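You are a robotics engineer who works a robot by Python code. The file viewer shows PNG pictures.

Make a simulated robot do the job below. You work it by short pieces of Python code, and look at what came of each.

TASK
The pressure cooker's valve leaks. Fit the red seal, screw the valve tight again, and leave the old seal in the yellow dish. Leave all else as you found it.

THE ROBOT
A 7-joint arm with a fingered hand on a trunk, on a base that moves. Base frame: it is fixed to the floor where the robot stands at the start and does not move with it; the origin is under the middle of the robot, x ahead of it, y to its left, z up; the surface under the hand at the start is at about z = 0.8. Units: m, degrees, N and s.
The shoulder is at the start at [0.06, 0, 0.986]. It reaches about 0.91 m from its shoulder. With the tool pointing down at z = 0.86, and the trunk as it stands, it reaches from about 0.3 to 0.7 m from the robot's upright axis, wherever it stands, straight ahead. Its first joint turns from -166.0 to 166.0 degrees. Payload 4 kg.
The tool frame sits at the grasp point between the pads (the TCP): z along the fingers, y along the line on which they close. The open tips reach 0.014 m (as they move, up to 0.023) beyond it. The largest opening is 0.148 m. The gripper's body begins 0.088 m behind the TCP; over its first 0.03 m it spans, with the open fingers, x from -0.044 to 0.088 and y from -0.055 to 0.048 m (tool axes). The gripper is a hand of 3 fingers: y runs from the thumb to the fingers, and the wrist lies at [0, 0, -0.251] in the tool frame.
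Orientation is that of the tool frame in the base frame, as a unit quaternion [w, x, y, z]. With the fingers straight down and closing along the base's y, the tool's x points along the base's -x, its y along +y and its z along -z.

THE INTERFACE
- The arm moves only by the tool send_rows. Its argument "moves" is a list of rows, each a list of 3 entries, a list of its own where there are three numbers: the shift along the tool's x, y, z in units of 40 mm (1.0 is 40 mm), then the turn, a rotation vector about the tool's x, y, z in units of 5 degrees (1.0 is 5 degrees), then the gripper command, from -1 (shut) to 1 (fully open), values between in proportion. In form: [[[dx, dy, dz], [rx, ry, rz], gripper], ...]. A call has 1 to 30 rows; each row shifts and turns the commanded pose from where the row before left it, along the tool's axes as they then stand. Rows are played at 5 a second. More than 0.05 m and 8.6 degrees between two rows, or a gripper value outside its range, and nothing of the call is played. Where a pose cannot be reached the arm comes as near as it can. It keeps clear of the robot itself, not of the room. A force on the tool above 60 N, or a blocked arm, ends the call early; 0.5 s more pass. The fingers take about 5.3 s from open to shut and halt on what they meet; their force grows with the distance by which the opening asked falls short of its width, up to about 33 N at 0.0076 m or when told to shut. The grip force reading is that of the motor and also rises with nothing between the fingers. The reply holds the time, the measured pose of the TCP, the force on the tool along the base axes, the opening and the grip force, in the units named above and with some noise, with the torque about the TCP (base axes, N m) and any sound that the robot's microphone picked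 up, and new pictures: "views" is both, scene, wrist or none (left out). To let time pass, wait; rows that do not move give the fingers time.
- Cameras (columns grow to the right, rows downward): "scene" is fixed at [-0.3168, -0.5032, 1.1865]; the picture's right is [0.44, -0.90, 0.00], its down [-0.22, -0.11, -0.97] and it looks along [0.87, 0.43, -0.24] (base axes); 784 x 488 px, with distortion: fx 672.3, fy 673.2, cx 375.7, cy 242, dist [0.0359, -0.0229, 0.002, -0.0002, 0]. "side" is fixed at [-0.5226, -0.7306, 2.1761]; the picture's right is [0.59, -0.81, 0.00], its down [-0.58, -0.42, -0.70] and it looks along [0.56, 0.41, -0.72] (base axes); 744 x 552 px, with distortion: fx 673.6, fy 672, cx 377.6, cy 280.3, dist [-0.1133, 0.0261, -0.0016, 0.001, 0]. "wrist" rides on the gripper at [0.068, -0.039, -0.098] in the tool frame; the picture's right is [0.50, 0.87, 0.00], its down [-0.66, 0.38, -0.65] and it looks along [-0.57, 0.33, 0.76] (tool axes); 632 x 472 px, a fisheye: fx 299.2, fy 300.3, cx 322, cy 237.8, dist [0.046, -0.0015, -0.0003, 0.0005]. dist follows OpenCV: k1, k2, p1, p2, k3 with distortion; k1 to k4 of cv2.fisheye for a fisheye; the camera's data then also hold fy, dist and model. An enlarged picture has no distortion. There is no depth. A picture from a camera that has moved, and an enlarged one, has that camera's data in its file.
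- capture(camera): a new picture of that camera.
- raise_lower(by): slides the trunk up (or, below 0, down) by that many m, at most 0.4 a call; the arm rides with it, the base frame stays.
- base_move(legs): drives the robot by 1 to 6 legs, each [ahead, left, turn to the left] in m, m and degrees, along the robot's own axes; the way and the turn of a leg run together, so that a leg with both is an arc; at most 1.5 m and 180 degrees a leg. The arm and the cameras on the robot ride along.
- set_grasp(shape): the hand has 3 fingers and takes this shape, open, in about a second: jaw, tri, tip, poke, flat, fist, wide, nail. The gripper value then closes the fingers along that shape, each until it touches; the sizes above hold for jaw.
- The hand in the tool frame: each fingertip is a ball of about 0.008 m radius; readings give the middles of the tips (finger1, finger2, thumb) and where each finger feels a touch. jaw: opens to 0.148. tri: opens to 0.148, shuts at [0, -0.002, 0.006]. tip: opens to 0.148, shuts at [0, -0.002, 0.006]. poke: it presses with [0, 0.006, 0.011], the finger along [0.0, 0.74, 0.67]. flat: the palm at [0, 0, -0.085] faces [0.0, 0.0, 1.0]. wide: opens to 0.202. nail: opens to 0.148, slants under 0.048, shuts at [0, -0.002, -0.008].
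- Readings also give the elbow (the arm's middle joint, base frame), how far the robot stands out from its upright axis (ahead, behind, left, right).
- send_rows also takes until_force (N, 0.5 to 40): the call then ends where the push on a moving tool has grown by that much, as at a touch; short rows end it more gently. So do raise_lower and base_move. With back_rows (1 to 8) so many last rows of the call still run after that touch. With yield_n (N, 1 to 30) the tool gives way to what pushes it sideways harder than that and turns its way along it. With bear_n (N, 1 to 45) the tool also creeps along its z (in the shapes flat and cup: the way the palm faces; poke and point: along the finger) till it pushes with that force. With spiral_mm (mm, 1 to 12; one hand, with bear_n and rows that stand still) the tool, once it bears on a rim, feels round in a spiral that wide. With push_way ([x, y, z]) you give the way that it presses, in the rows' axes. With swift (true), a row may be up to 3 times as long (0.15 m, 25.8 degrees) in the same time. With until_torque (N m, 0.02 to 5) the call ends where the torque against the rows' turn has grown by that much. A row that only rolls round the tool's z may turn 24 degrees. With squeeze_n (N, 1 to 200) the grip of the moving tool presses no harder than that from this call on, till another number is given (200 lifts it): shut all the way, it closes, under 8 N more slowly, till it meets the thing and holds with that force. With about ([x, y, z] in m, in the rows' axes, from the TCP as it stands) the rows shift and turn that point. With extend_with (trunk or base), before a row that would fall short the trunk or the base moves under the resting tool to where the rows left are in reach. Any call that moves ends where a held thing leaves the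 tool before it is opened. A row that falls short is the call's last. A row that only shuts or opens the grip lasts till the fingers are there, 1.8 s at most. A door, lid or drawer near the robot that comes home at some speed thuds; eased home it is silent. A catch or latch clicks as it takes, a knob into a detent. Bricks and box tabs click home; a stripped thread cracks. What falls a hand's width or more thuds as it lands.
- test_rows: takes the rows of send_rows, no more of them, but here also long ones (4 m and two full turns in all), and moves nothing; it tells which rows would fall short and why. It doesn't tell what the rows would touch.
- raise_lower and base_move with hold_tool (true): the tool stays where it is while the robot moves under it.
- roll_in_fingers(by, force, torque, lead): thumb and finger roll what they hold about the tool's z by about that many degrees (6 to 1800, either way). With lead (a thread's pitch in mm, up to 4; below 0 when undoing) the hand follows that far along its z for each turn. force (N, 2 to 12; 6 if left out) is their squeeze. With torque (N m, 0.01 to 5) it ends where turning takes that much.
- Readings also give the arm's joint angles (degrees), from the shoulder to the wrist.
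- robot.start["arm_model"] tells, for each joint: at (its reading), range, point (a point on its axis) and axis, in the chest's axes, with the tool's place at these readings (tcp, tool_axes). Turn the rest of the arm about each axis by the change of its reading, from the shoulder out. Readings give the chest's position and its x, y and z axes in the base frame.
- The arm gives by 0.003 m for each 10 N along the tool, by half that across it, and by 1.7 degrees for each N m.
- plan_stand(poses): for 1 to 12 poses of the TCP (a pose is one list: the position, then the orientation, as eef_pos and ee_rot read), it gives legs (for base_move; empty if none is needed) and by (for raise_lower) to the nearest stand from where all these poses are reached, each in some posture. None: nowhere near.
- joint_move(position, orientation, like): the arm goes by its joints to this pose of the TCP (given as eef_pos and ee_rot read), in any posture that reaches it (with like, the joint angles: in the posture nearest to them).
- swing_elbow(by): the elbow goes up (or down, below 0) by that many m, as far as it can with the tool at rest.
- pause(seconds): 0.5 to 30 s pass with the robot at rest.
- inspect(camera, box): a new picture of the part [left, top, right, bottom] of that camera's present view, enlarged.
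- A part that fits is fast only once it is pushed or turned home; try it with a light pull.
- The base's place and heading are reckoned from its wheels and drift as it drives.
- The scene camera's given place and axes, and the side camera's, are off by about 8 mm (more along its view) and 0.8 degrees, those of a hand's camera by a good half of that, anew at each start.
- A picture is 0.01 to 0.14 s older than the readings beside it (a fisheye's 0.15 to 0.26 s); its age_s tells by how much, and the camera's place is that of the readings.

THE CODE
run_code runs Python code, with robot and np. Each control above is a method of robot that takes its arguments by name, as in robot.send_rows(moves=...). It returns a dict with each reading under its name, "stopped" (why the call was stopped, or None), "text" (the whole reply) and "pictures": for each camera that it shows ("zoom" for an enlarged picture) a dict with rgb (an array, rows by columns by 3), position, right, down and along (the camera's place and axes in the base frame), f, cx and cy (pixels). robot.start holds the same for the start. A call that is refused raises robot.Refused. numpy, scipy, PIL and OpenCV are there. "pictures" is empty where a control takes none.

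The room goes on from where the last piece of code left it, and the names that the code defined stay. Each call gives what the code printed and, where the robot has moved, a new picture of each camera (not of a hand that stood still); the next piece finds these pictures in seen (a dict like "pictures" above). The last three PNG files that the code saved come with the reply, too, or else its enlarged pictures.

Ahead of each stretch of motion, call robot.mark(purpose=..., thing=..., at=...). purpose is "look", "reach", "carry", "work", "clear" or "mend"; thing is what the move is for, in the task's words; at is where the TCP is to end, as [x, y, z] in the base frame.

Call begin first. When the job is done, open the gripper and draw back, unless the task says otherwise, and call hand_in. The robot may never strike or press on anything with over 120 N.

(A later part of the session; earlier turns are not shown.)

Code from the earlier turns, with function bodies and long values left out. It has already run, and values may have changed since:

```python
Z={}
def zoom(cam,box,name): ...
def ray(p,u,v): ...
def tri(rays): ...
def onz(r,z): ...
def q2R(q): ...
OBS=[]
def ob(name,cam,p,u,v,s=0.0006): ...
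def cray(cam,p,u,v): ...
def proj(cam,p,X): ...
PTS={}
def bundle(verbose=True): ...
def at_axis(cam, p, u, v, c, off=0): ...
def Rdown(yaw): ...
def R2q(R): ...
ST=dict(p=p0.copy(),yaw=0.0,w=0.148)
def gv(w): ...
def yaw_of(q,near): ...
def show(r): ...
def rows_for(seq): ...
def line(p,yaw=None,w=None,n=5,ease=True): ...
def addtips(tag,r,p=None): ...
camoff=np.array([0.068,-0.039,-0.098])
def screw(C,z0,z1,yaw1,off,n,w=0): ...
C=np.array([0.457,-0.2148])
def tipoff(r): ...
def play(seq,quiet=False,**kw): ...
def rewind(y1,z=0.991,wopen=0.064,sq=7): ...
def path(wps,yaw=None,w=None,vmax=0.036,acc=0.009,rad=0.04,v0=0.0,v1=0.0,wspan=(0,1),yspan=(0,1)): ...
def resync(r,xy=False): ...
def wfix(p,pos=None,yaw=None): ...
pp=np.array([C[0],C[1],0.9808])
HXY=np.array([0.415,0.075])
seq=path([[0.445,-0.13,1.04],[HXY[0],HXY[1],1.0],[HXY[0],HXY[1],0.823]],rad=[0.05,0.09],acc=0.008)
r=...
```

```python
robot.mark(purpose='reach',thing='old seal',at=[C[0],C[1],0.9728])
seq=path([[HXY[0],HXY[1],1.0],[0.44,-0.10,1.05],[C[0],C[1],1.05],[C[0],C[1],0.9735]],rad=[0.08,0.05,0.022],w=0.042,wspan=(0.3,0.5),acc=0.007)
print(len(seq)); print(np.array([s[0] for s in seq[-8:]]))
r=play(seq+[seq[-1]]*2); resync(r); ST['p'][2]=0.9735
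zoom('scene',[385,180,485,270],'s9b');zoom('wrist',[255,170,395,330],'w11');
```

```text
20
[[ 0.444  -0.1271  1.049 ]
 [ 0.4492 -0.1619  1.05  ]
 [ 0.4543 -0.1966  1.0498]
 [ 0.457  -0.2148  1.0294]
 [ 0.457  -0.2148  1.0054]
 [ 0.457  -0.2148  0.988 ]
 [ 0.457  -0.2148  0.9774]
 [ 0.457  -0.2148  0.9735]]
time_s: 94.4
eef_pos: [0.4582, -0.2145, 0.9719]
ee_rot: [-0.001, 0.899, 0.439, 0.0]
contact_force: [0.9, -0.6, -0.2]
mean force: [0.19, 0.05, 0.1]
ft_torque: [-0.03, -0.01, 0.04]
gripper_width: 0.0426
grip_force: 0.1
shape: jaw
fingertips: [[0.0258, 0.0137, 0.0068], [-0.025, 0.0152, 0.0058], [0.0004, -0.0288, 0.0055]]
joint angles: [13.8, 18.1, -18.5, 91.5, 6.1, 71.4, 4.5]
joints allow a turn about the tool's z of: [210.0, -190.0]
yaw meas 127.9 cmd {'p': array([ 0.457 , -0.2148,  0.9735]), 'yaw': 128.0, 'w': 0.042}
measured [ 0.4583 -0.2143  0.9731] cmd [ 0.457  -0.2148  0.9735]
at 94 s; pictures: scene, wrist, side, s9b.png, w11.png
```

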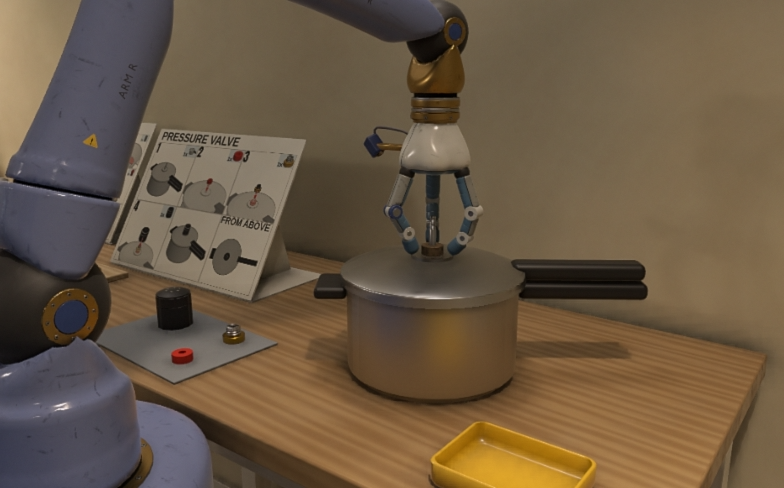

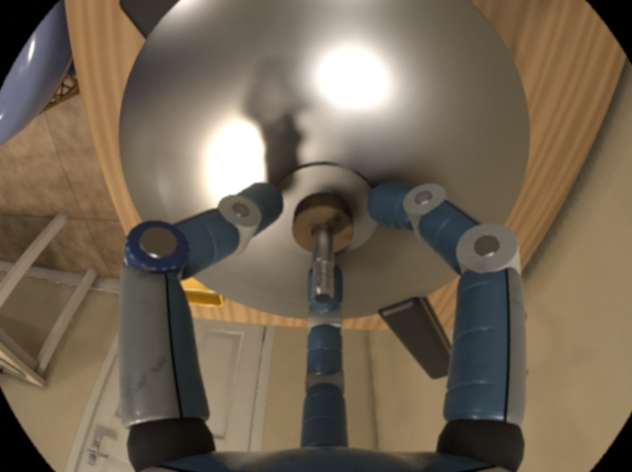

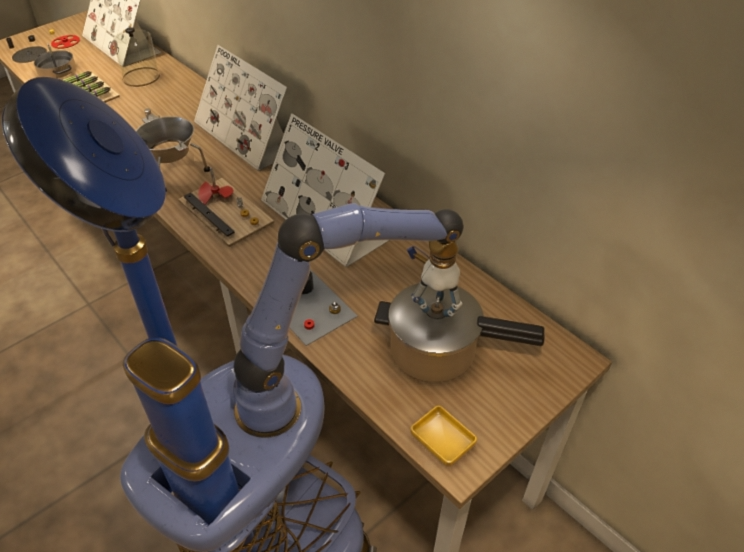

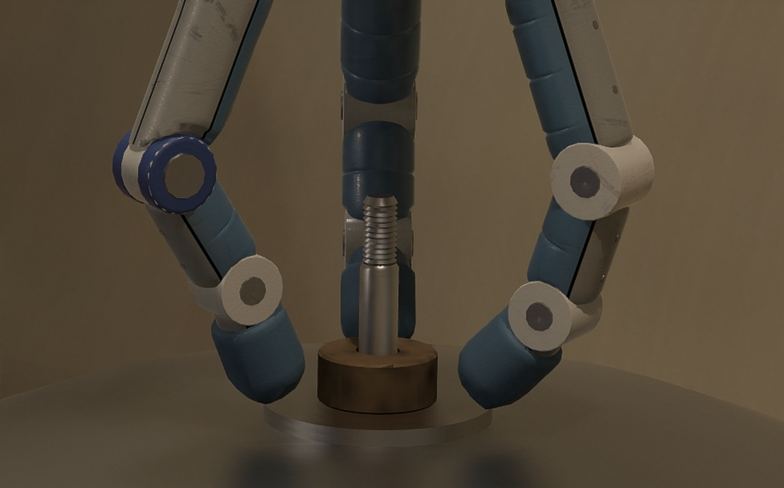

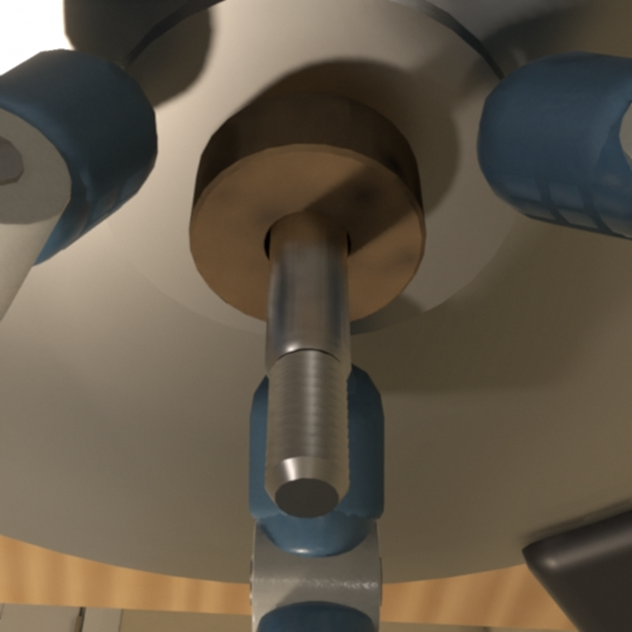

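```python
ST['p'][:2]+=[0.0007,0.0]
pp=np.array([C[0],C[1],0.9728])
r=play([(pp,128,0.035),(pp,128,0),(pp,128,0)],squeeze_n=5); print(tipoff(r))
zoom('wrist',[255,170,395,330],'ref_seal_w0')
if r['gripper_width']>0.017 and r['grip_force']>2.5:
    robot.mark(purpose='carry',thing='old seal',at=[0.244,-0.379,0.823])
    r=play(line([C[0],C[1],1.03],n=12,ease=False),until_force=6)
zoom('scene',[385,180,485,270],'ref_seal_s');zoom('wrist',[255,130,395,290],'ref_seal_w');
```

```text
time_s: 96.1
eef_pos: [0.4579, -0.214, 0.9738]
ee_rot: [-0.001, 0.899, 0.439, 0.0]
contact_force: [0.1, -0.2, 0.5]
mean force: [0.18, 0.43, 0.21]
ft_torque: [0.0, -0.01, 0.04]
gripper_width: 0.0237
grip_force: 4.7
shape: jaw
fingertips: [[0.0173, 0.0104, 0.0059], [-0.0164, 0.0102, 0.0046], [-0.0001, -0.019, 0.0058]]
touch: [[0.0116, 0.0062, 0.0062], [-0.0117, 0.0059, 0.0048], [-0.0006, -0.013, 0.006]]
joint angles: [13.9, 18.0, -18.6, 91.8, 6.1, 71.3, 4.4]
joints allow a turn about the tool's z of: [210.0, -180.0]
yaw meas 127.9 cmd {'p': array([ 0.457 , -0.2148,  0.9728]), 'yaw': 128.0, 'w': 0.0}
(array([0.0202, 0.0193, 0.019 ]), array([0.0005, 0.0005]))
time_s: 99.0
eef_pos: [0.456, -0.2153, 1.0317]
ee_rot: [-0.001, 0.899, 0.439, 0.0]
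contact_force: [-0.1, 0.2, -0.4]
ft_torque: [-0.01, 0.01, -0.05]
gripper_width: 0.0235
grip_force: 4.4
shape: jaw
fingertips: [[0.0173, 0.0104, 0.0059], [-0.0167, 0.0107, 0.0063], [-0.0001, -0.019, 0.0058]]
touch: [[0.0116, 0.006, 0.0058], [-0.0116, 0.006, 0.0064], [-0.0003, -0.013, 0.0066]]
joint angles: [13.9, 16.3, -18.8, 84.0, 5.3, 80.7, 5.1]
joints allow a turn about the tool's z of: [210.0, -180.0]
yaw meas 127.9 cmd {'p': array([ 0.457 , -0.2148,  1.03  ]), 'yaw': 128.0, 'w': 0.0}
at 99 s; pictures: scene, wrist, side, ref_seal_w0.png, ref_seal_s.png, ref_seal_w.png
```

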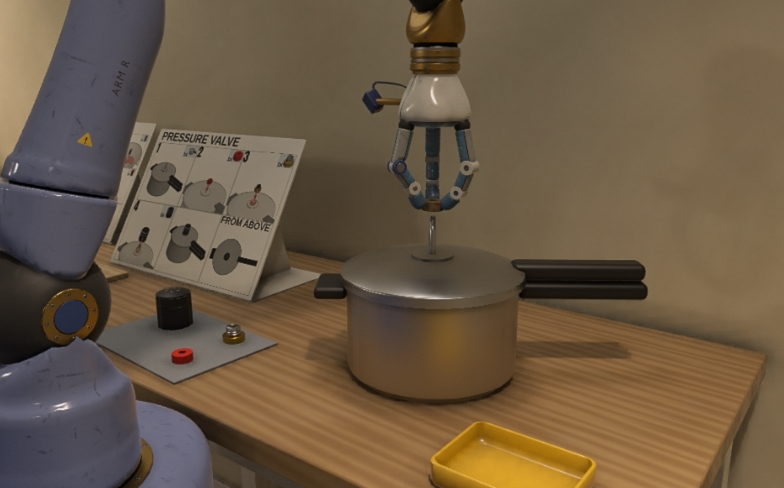

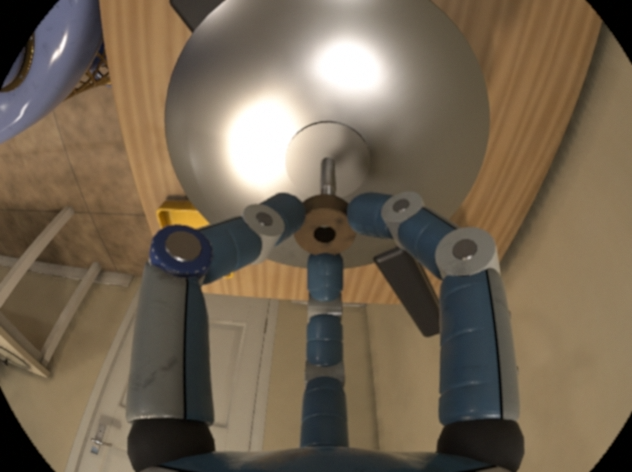

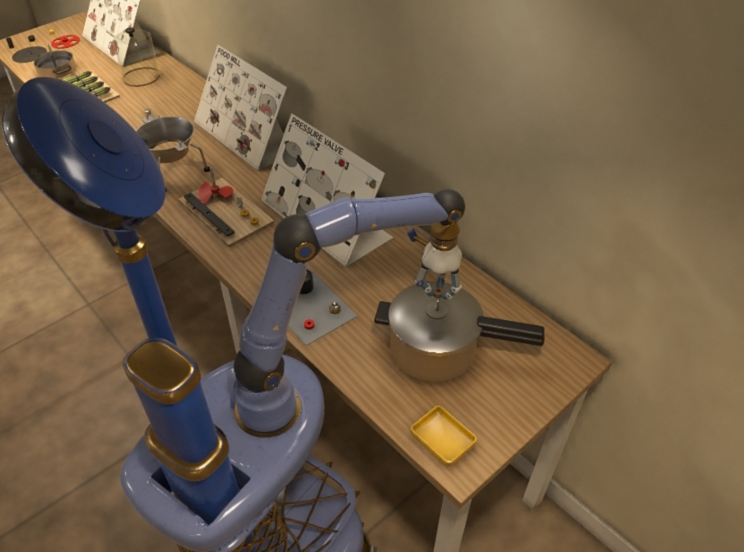

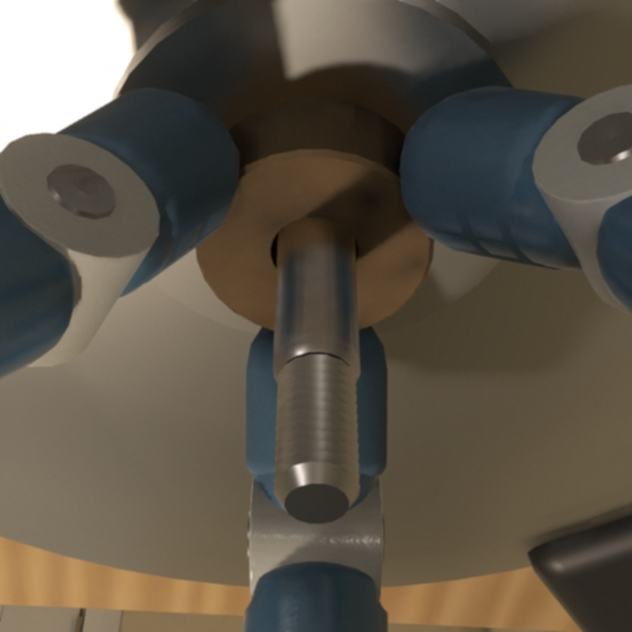

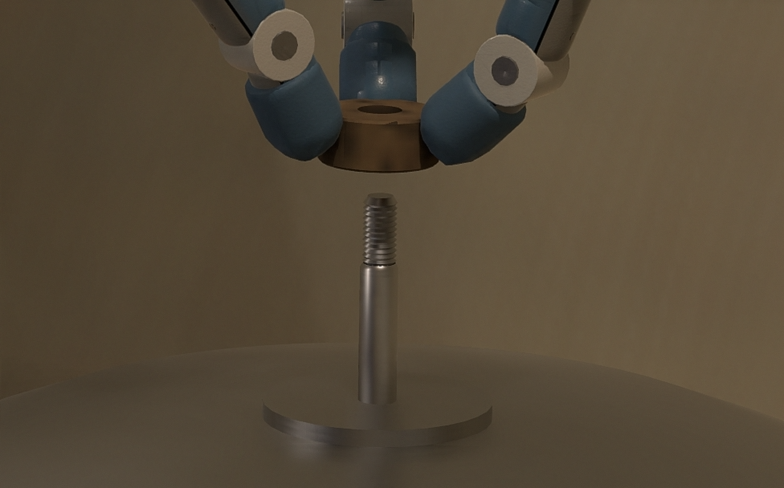

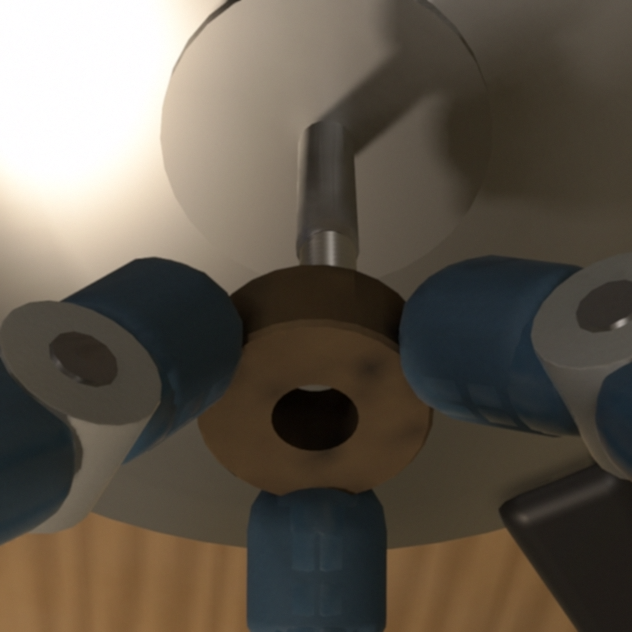

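```python
D=np.array([0.2437,-0.379])
seq=path([[0.39,-0.267,1.04],[D[0],D[1],1.0],[D[0],D[1],0.86]],rad=[0.05,0.09],acc=0.008)
r=play(seq+[seq[-1]])
zoom('scene',[420,370,610,488],'s13');zoom('wrist',[200,60,450,310],'w16');zoom('side',[395,375,495,475],'d7');
```

```text
time_s: 102.6
eef_pos: [0.2431, -0.379, 0.859]
ee_rot: [-0.002, 0.899, 0.439, 0.0]
contact_force: [-0.5, 0.2, 0.2]
ft_torque: [-0.01, -0.02, 0.01]
gripper_width: 0.0242
grip_force: 5.2
shape: jaw
fingertips: [[0.0168, 0.0086, 0.0053], [-0.0169, 0.0086, 0.0055], [-0.0001, -0.019, 0.0058]]
touch: [[0.0127, 0.0064, 0.0067], [-0.0117, 0.0059, 0.0047], [-0.0004, -0.0125, 0.006]]
joint angles: [40.9, 22.3, -28.2, 109.6, 13.2, 51.6, -37.7]
joints allow a turn about the tool's z of: [250.0, -150.0]
yaw meas 127.9 cmd {'p': array([ 0.2437, -0.379 ,  0.86  ]), 'yaw': 128.0, 'w': 0.0}
at 103 s; pictures: scene, wrist, side, s13.png, w16.png, d7.png
```

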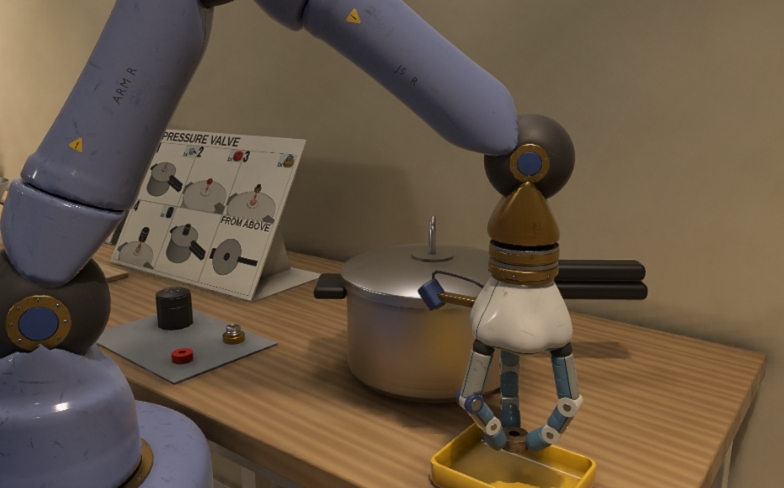

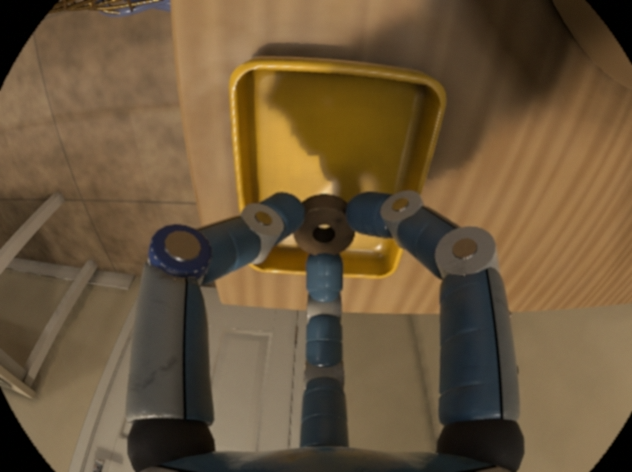

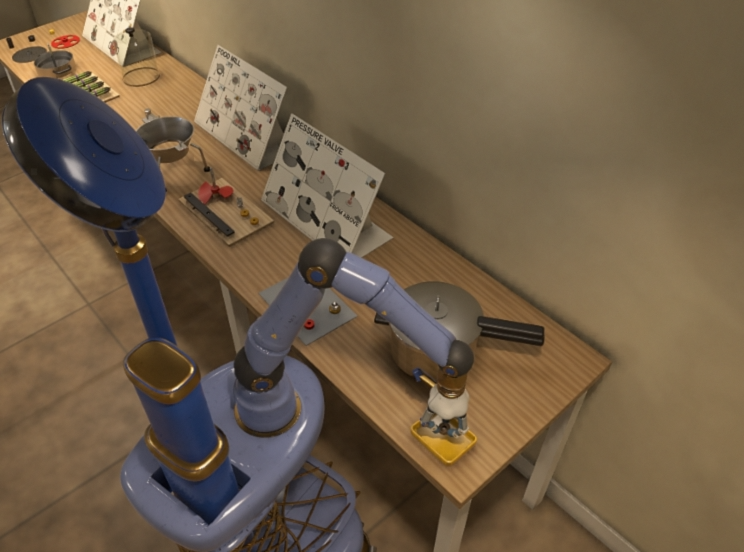

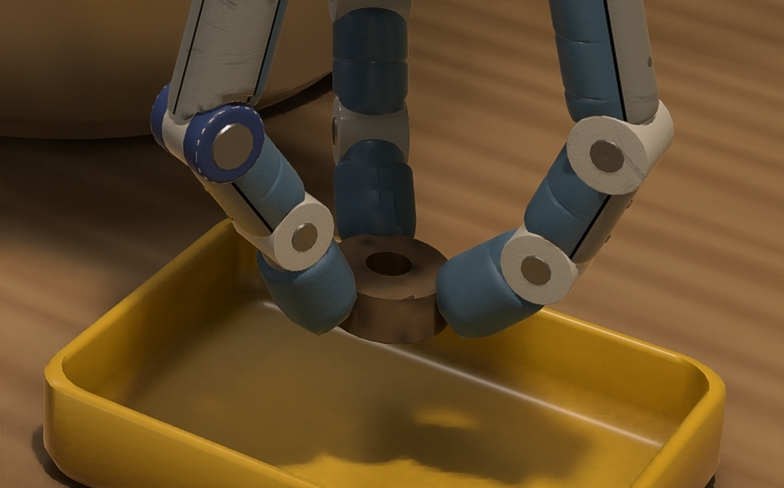

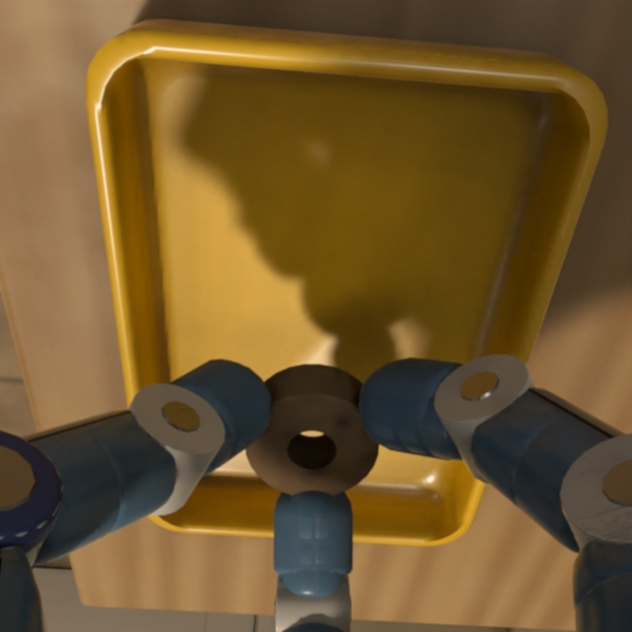

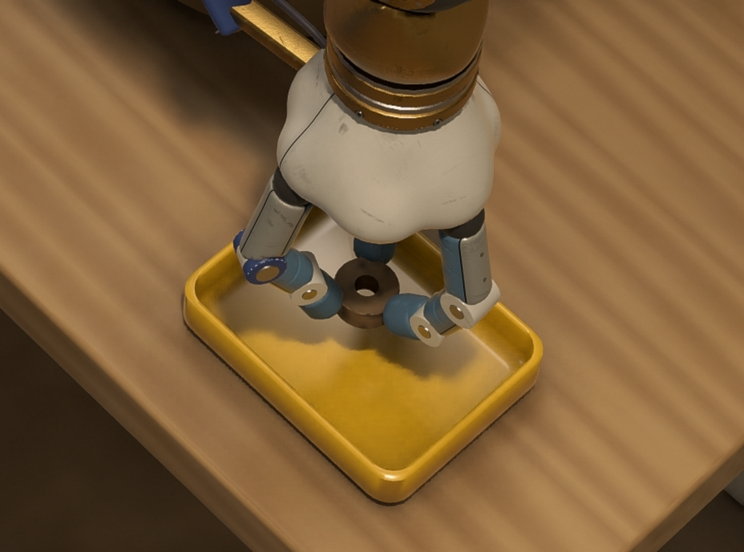

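```python
W=wfix(Z['w16'])
sh=np.array([0.981,-0.19,0]); lg=np.array([0.19,0.981,0])
for nm,u,v in [('L in',118,280),('L in',103,140),('R in',589,140),('R in',546,280),('near',350,75),('far',230,529)]:
    X=onz(cray('wrist',W,u,v),0.828); print(nm,X,(X-ST['p'])@sh,(X-ST['p'])@lg)
```

```text
L in [ 0.2053 -0.3497  0.828 ] -0.04326168445932557 0.02141344215335906
L in [ 0.2117 -0.3227  0.828 ] -0.04210423424764803 0.04919303317075425
R in [ 0.301  -0.3352  0.828 ] 0.04787553781470114 0.05385914376953007
R in [ 0.2958 -0.3623  0.828 ] 0.04797663848314317 0.026297310307576895
near [ 0.2582 -0.3186  0.828 ] 0.0027712253846133156 0.06202628145172345
far [ 0.2121 -0.4289  0.828 ] -0.021509629467296038 -0.05498444050326699
at 103 s; pictures: none, as the robot has not moved
```

```python
D=np.array([0.2471,-0.3746])
robot.mark(purpose='carry',thing='old seal',at=[D[0],D[1],0.821])
r=play(line([D[0],D[1],0.829],n=3),quiet=True)
r=play(line([D[0],D[1],0.817],n=6,ease=False),until_force=2)
if r['stopped']:
    pm=resync(r)
    if pm[2]<0.828:
        robot.mark(purpose='clear',thing='old seal',at=list(ST['p']))
        r=play([(ST['p'].copy(),128,0.034)])
zoom('scene',[420,370,610,488],'s13');zoom('wrist',[200,100,450,350],'w16');
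```

```text
STOPPED stopped in row 6: the force on the tool changed by as much as was asked; the commanded pose now lies on the row's line, as far along as the tool got
time_s: 105.4
eef_pos: [0.2455, -0.3751, 0.82]
ee_rot: [-0.002, 0.899, 0.439, 0.0]
contact_force: [0.1, 0.0, 1.1]
ft_torque: [-0.03, 0.07, 0.01]
gripper_width: 0.0245
grip_force: 5.2
shape: jaw
fingertips: [[0.0168, 0.0086, 0.0053], [-0.0169, 0.0086, 0.0055], [-0.0001, -0.019, 0.0058]]
touch: [[0.0122, 0.006, 0.0052], [-0.0123, 0.0056, 0.005], [0.0, -0.0127, 0.0061]]
joint angles: [41.9, 25.8, -26.5, 112.4, 15.8, 45.5, -39.3]
joints allow a turn about the tool's z of: [250.0, -200.0]
stopped in row 6: the force on the tool changed by as much as was asked; the commanded pose now lies on the row's line, as far along as the tool got
yaw meas 127.9 cmd {'p': array([ 0.2471, -0.3746,  0.817 ]), 'yaw': 128.0, 'w': 0.0}
measured [ 0.2462 -0.375   0.82  ] cmd [ 0.2471 -0.3746  0.817 ]
time_s: 106.7
eef_pos: [0.2455, -0.3751, 0.8197]
ee_rot: [-0.001, 0.899, 0.439, 0.0]
contact_force: [0.0, 0.5, 0.6]
mean force: [0.11, 0.0, 0.55]
ft_torque: [-0.02, -0.02, -0.02]
gripper_width: 0.0334
grip_force: 0.1
shape: jaw
fingertips: [[0.0214, 0.0122, 0.0064], [-0.0218, 0.0117, 0.0063], [0.0006, -0.025, 0.006]]
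joint angles: [41.9, 25.8, -26.5, 112.4, 15.8, 45.4, -39.3]
joints allow a turn about the tool's z of: [250.0, -200.0]
yaw meas 127.9 cmd {'p': array([ 0.2471, -0.3746,  0.82  ]), 'yaw': 128.0, 'w': 0.034}
at 107 s; pictures: scene, wrist, side, s13.png, w16.png
```

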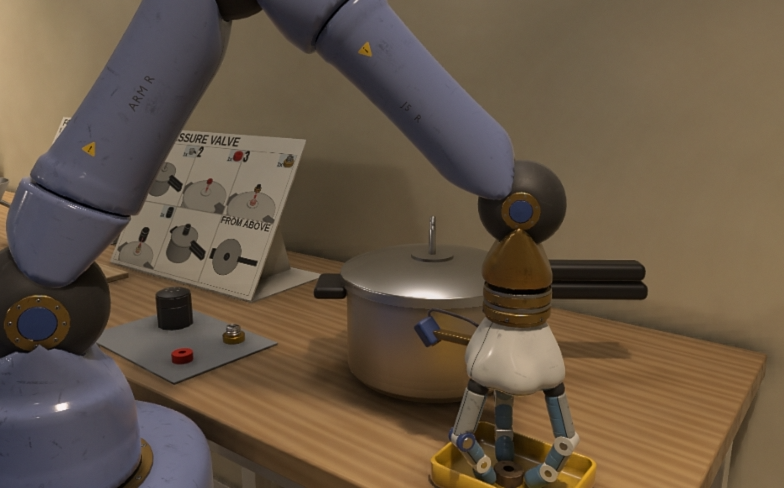

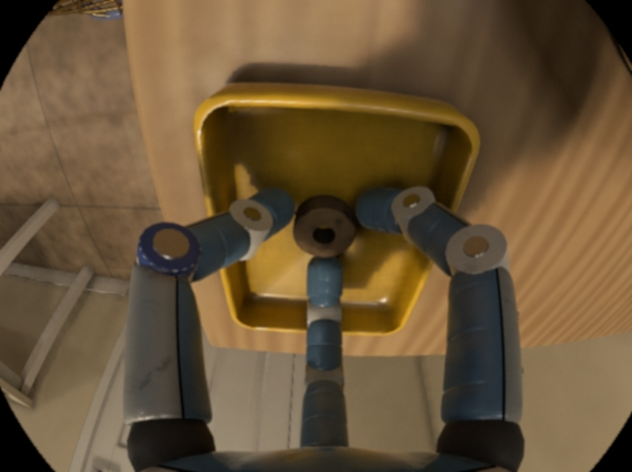

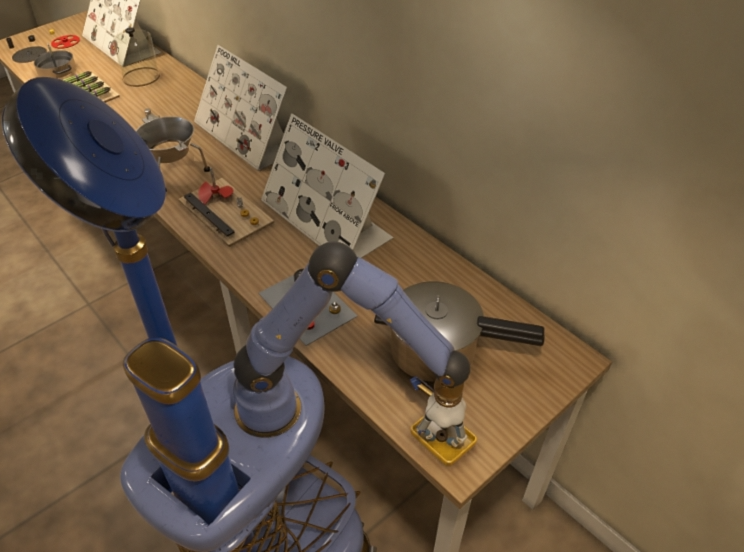

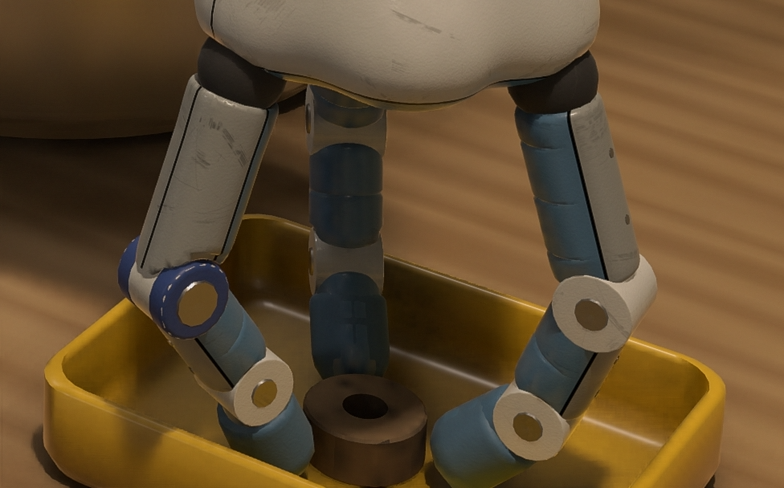

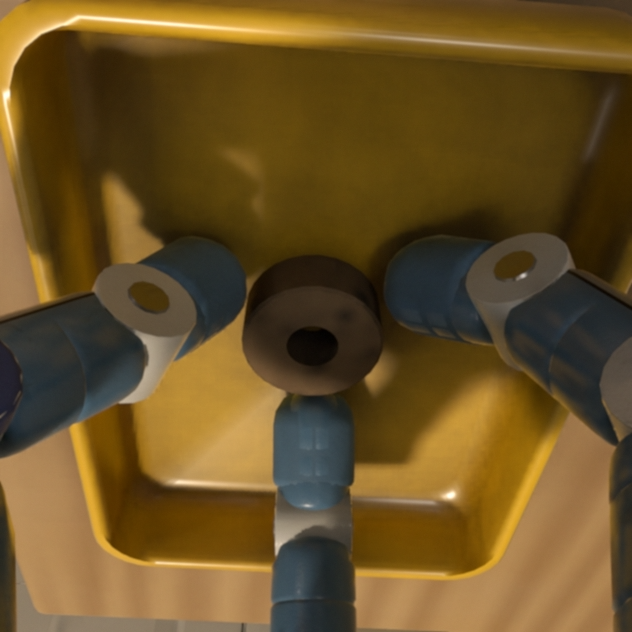

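```python
ST['p'][:2]+=[-0.0009,0.0]
S=PTS['seal'][:2].copy()
robot.mark(purpose='reach',thing='red seal',at=[S[0],S[1],0.8205])
seq=path([[D[0],D[1],0.97],[0.325,-0.15,1.0],[S[0],S[1],0.97],[S[0],S[1],0.8225]],rad=[0.07,0.1,0.07],w=0.042,wspan=(0.3,0.5),acc=0.007)
print(len(seq))
print(robot.test_rows(moves=rows_for(seq))['text'])
r=play(seq+[seq[-1]]*2); resync(r); ST['p'][2]=0.8225
zoom('scene',[135,305,225,385],'s14');zoom('wrist',[255,170,395,330],'w17');
```

```text
26
every row is in reach
fingertips at the last pose, as now bent (base frame): [[0.351, 0.102, 0.816], [0.325, 0.069, 0.816], [0.309, 0.108, 0.816]]
time_s: 112.3
eef_pos: [0.3282, 0.0914, 0.8235]
ee_rot: [-0.002, 0.899, 0.439, 0.0]
contact_force: [0.6, 0.1, 1.0]
mean force: [-0.24, 0.47, 0.26]
ft_torque: [-0.04, 0.02, 0.01]
gripper_width: 0.0424
grip_force: 0.1
shape: jaw
fingertips: [[0.0245, 0.0152, 0.006], [-0.0253, 0.0138, 0.0059], [-0.0003, -0.0294, 0.0064]]
joint angles: [-0.4, 5.4, 19.0, 139.5, -2.7, 35.4, 59.6]
joints allow a turn about the tool's z of: [110.0, -290.0]
yaw meas 127.9 cmd {'p': array([0.3302, 0.0934, 0.8225]), 'yaw': 128.0, 'w': 0.042}
measured [0.3285 0.0922 0.8236] cmd [0.3302 0.0934 0.8225]
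at 112 s; pictures: scene, wrist, side, s14.png, w17.png
```

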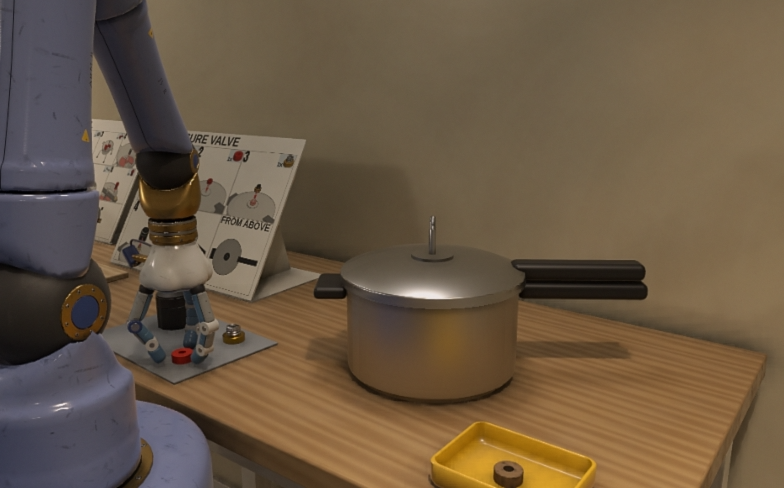

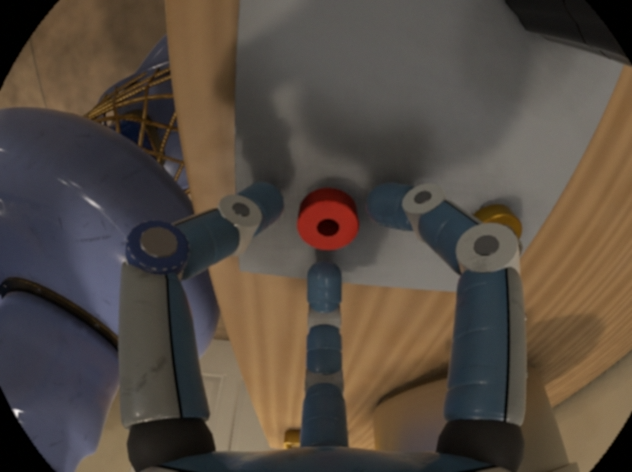

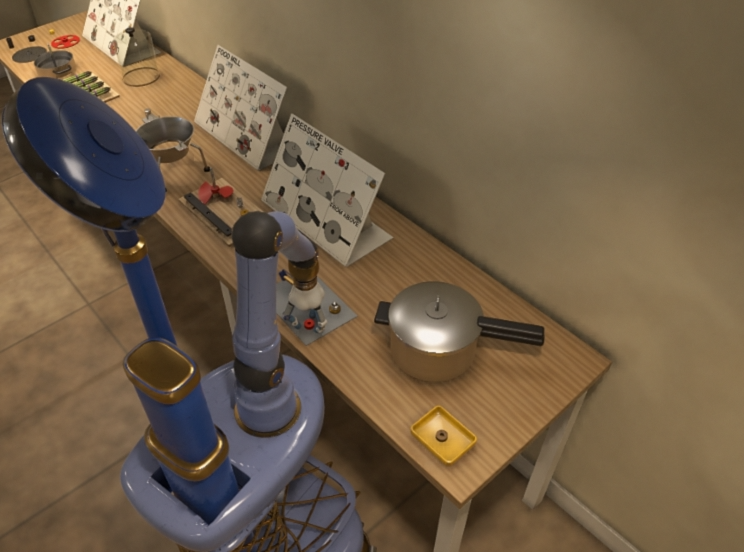

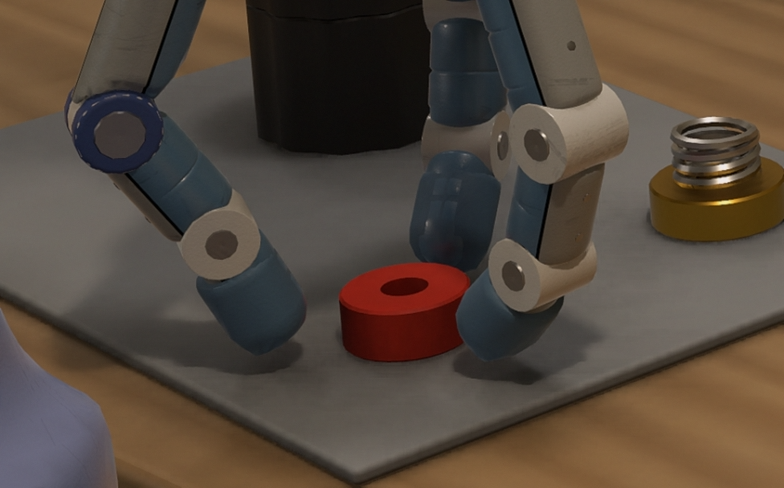

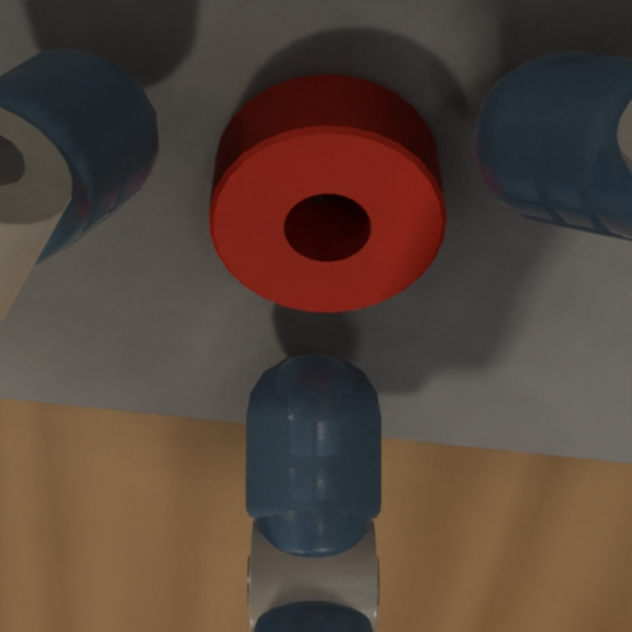

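```python
pp=np.array([S[0]+0.0015,S[1]+0.0008,0.8198])
r=play([(pp,128,0.036),(pp,128,0),(pp,128,0)],squeeze_n=5); print(tipoff(r))
zoom('wrist',[255,170,395,330],'w17')
if r['gripper_width']>0.017 and r['grip_force']>2.5:
    robot.mark(purpose='carry',thing='red seal',at=[C[0],C[1],0.9728])
    seq=path([[pp[0],pp[1],1.0],[0.41,-0.10,1.055],[C[0]-0.0005,C[1],1.055],[C[0]-0.0005,C[1],1.027]],rad=[0.08,0.05,0.02],acc=0.006)
    print(len(seq)); print(np.array([s[0] for s in seq[-6:]]))
    r=play(seq+[seq[-1]]*2)
zoom('scene',[385,180,485,270],'s15');zoom('wrist',[255,130,395,290],'w18');print(Z['w18']['position']-Rdown(128)@camoff)
```

```text
time_s: 114.1
eef_pos: [0.3282, 0.0929, 0.8215]
ee_rot: [-0.001, 0.899, 0.439, 0.0]
contact_force: [-0.3, 0.4, 0.3]
mean force: [0.29, 0.11, 0.08]
ft_torque: [-0.02, -0.01, 0.0]
gripper_width: 0.0233
grip_force: 5.3
shape: jaw
fingertips: [[0.0159, 0.0097, 0.0062], [-0.0171, 0.0099, 0.0045], [-0.0001, -0.0195, 0.0051]]
touch: [[0.0121, 0.0046, 0.006], [-0.0134, 0.0052, 0.0064], [0.0008, -0.0132, 0.0066]]
joint angles: [-0.6, 6.0, 19.0, 139.4, -3.1, 35.0, 60.0]
joints allow a turn about the tool's z of: [110.0, -290.0]
yaw meas 127.9 cmd {'p': array([0.3317, 0.0942, 0.8198]), 'yaw': 128.0, 'w': 0.0}
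(array([0.0186, 0.0198, 0.0195]), array([-0.0007, -0.0002]))
21
[[ 0.4373 -0.1674  1.055 ]
 [ 0.4468 -0.1909  1.055 ]
 [ 0.454  -0.2086  1.0514]
 [ 0.4564 -0.2146  1.0391]
 [ 0.4565 -0.2148  1.0303]
 [ 0.4565 -0.2148  1.027 ]]
time_s: 118.8
eef_pos: [0.4571, -0.2151, 1.0283]
ee_rot: [-0.002, 0.899, 0.439, 0.0]
contact_force: [-0.2, -0.3, -0.1]
mean force: [-0.08, 0.07, -0.29]
ft_torque: [-0.04, -0.01, -0.02]
gripper_width: 0.0233
grip_force: 4.7
shape: jaw
fingertips: [[0.0159, 0.0097, 0.0062], [-0.0167, 0.0101, 0.0065], [-0.0006, -0.0199, 0.0059]]
touch: [[0.0121, 0.0046, 0.0064], [-0.013, 0.0047, 0.0059], [-0.0002, -0.0141, 0.0062]]
joint angles: [21.9, 16.0, -8.6, 84.1, 2.5, 80.2, 7.5]
joints allow a turn about the tool's z of: [170.0, -190.0]
yaw meas 127.9 cmd {'p': array([ 0.4565, -0.2148,  1.027 ]), 'yaw': 128.0, 'w': 0.0}
[ 0.4571 -0.2162  1.0271]
at 119 s; pictures: scene, wrist, side, w17.png, s15.png, w18.png
```

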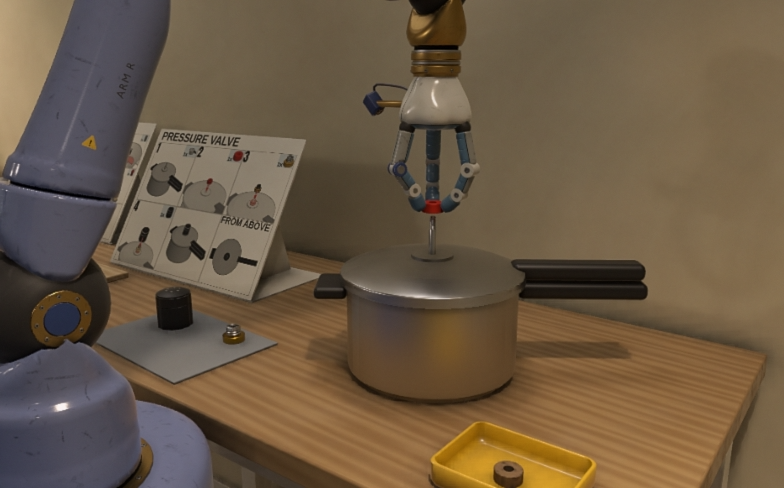

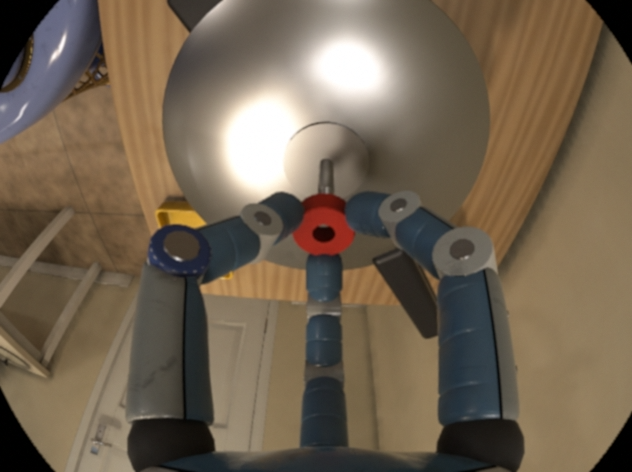

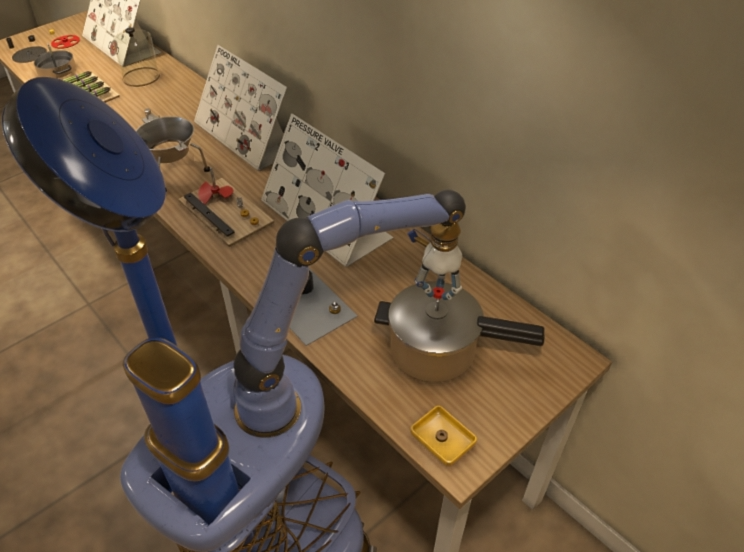

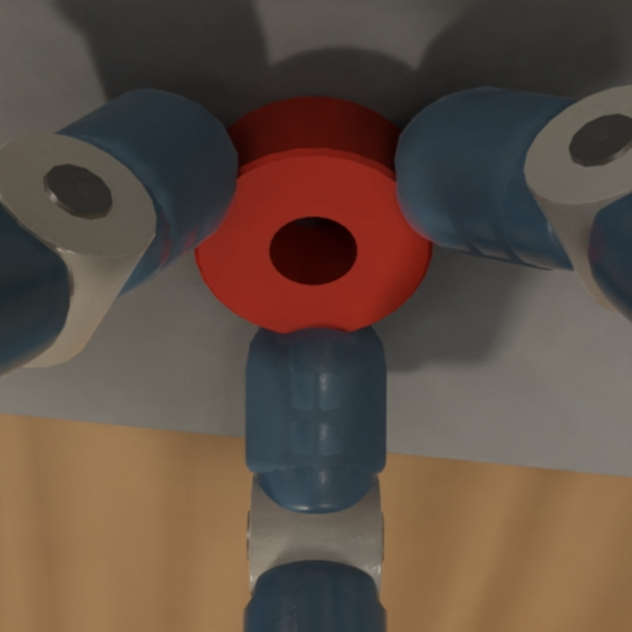

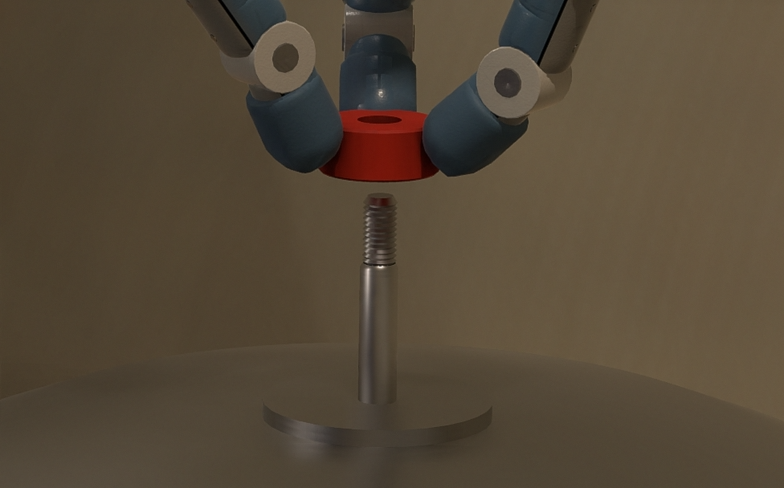

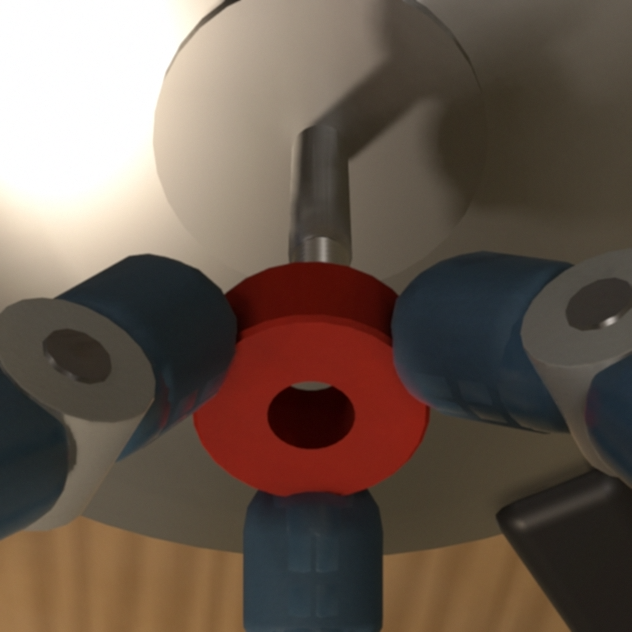

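```python
def lateral(cam,p,u,v,z):
    # horizontal unit normal of the view, and the point's coordinate along it
    o,d=cray(cam,p,u,v); h=C-o[:2]; L=np.linalg.norm(h); h=h/L
    X=o+d*(L/(d[:2]@h)) if z is None else onz((o,d),z)
    n=np.array([h[1],-h[0]]); return n,X[:2]@n,X
def offset(sp,s_part,s_stem,wp,w_part,zp,w_stem,zs):
    n1,a1,_=lateral('scene',sp,*s_part,None); _,b1,_=lateral('scene',sp,*s_stem,None)
    W=wfix(wp); n2,a2,Xa=lateral('wrist',W,*w_part,zp); _,b2,Xb=lateral('wrist',W,*w_stem,zs)
    print(Xa,Xb,b1-a1,b2-a2)
    return np.linalg.solve(np.array([n1,n2]),[b1-a1,b2-a2])
dd=offset(Z['s15'],(379.5,120),(380,196),Z['w18'],(311,415),1.023,(320.5,255),0.99); print(dd)
zoom('side',[415,275,465,320],'d8');
```

```text
[ 0.4559 -0.2149  1.023 ] [ 0.4573 -0.214   0.99  ] 0.00038230415210593893 -0.0012166272558145064
[0.0012 0.0001]
at 119 s; pictures: d8.png
```

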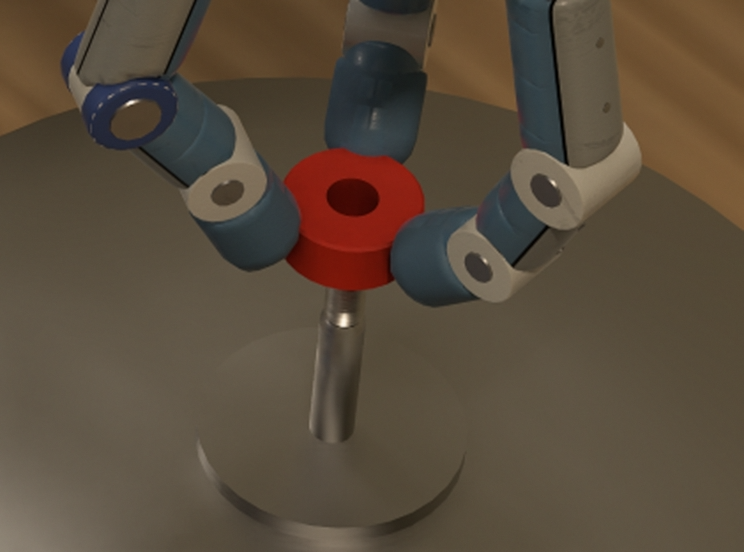

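```python
xy=ST['p'][:2]+[0.0010,0.0001]
zs=[1.025,1.023,1.021,1.019,1.016]+list(np.linspace(1.012,0.976,9))+[0.974,0.972,0.970]
r=play([(np.array([xy[0],xy[1],z]),128,0) for z in zs],until_force=3)
resync(r)
zoom('scene',[385,180,485,270],'s15');zoom('wrist',[255,170,395,330],'w18');
```

```text
STOPPED stopped in row 17: the force on the tool changed by as much as was asked; the commanded pose now lies on the row's line, as far along as the tool got
time_s: 123.0
eef_pos: [0.4582, -0.215, 0.9728]
ee_rot: [-0.002, 0.899, 0.439, 0.0]
contact_force: [0.2, 0.5, 1.3]
ft_torque: [0.02, 0.0, 0.01]
gripper_width: 0.0236
grip_force: 5.3
shape: jaw
fingertips: [[0.0171, 0.0097, 0.0058], [-0.0165, 0.0093, 0.0059], [0.0005, -0.0182, 0.0059]]
touch: [[0.0119, 0.005, 0.0052], [-0.0135, 0.0049, 0.0059], [0.0003, -0.0142, 0.0065]]
joint angles: [21.7, 17.6, -8.5, 91.8, 2.8, 71.0, 7.3]
joints allow a turn about the tool's z of: [210.0, -190.0]
stopped in row 17: the force on the tool changed by as much as was asked; the commanded pose now lies on the row's line, as far along as the tool got
yaw meas 127.9 cmd {'p': array([ 0.4575, -0.2147,  0.97  ]), 'yaw': 128.0, 'w': 0.0}
measured [ 0.4586 -0.2143  0.9722] cmd [ 0.4575 -0.2147  0.97  ]
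at 123 s; pictures: scene, wrist, side, s15.png, w18.png
```

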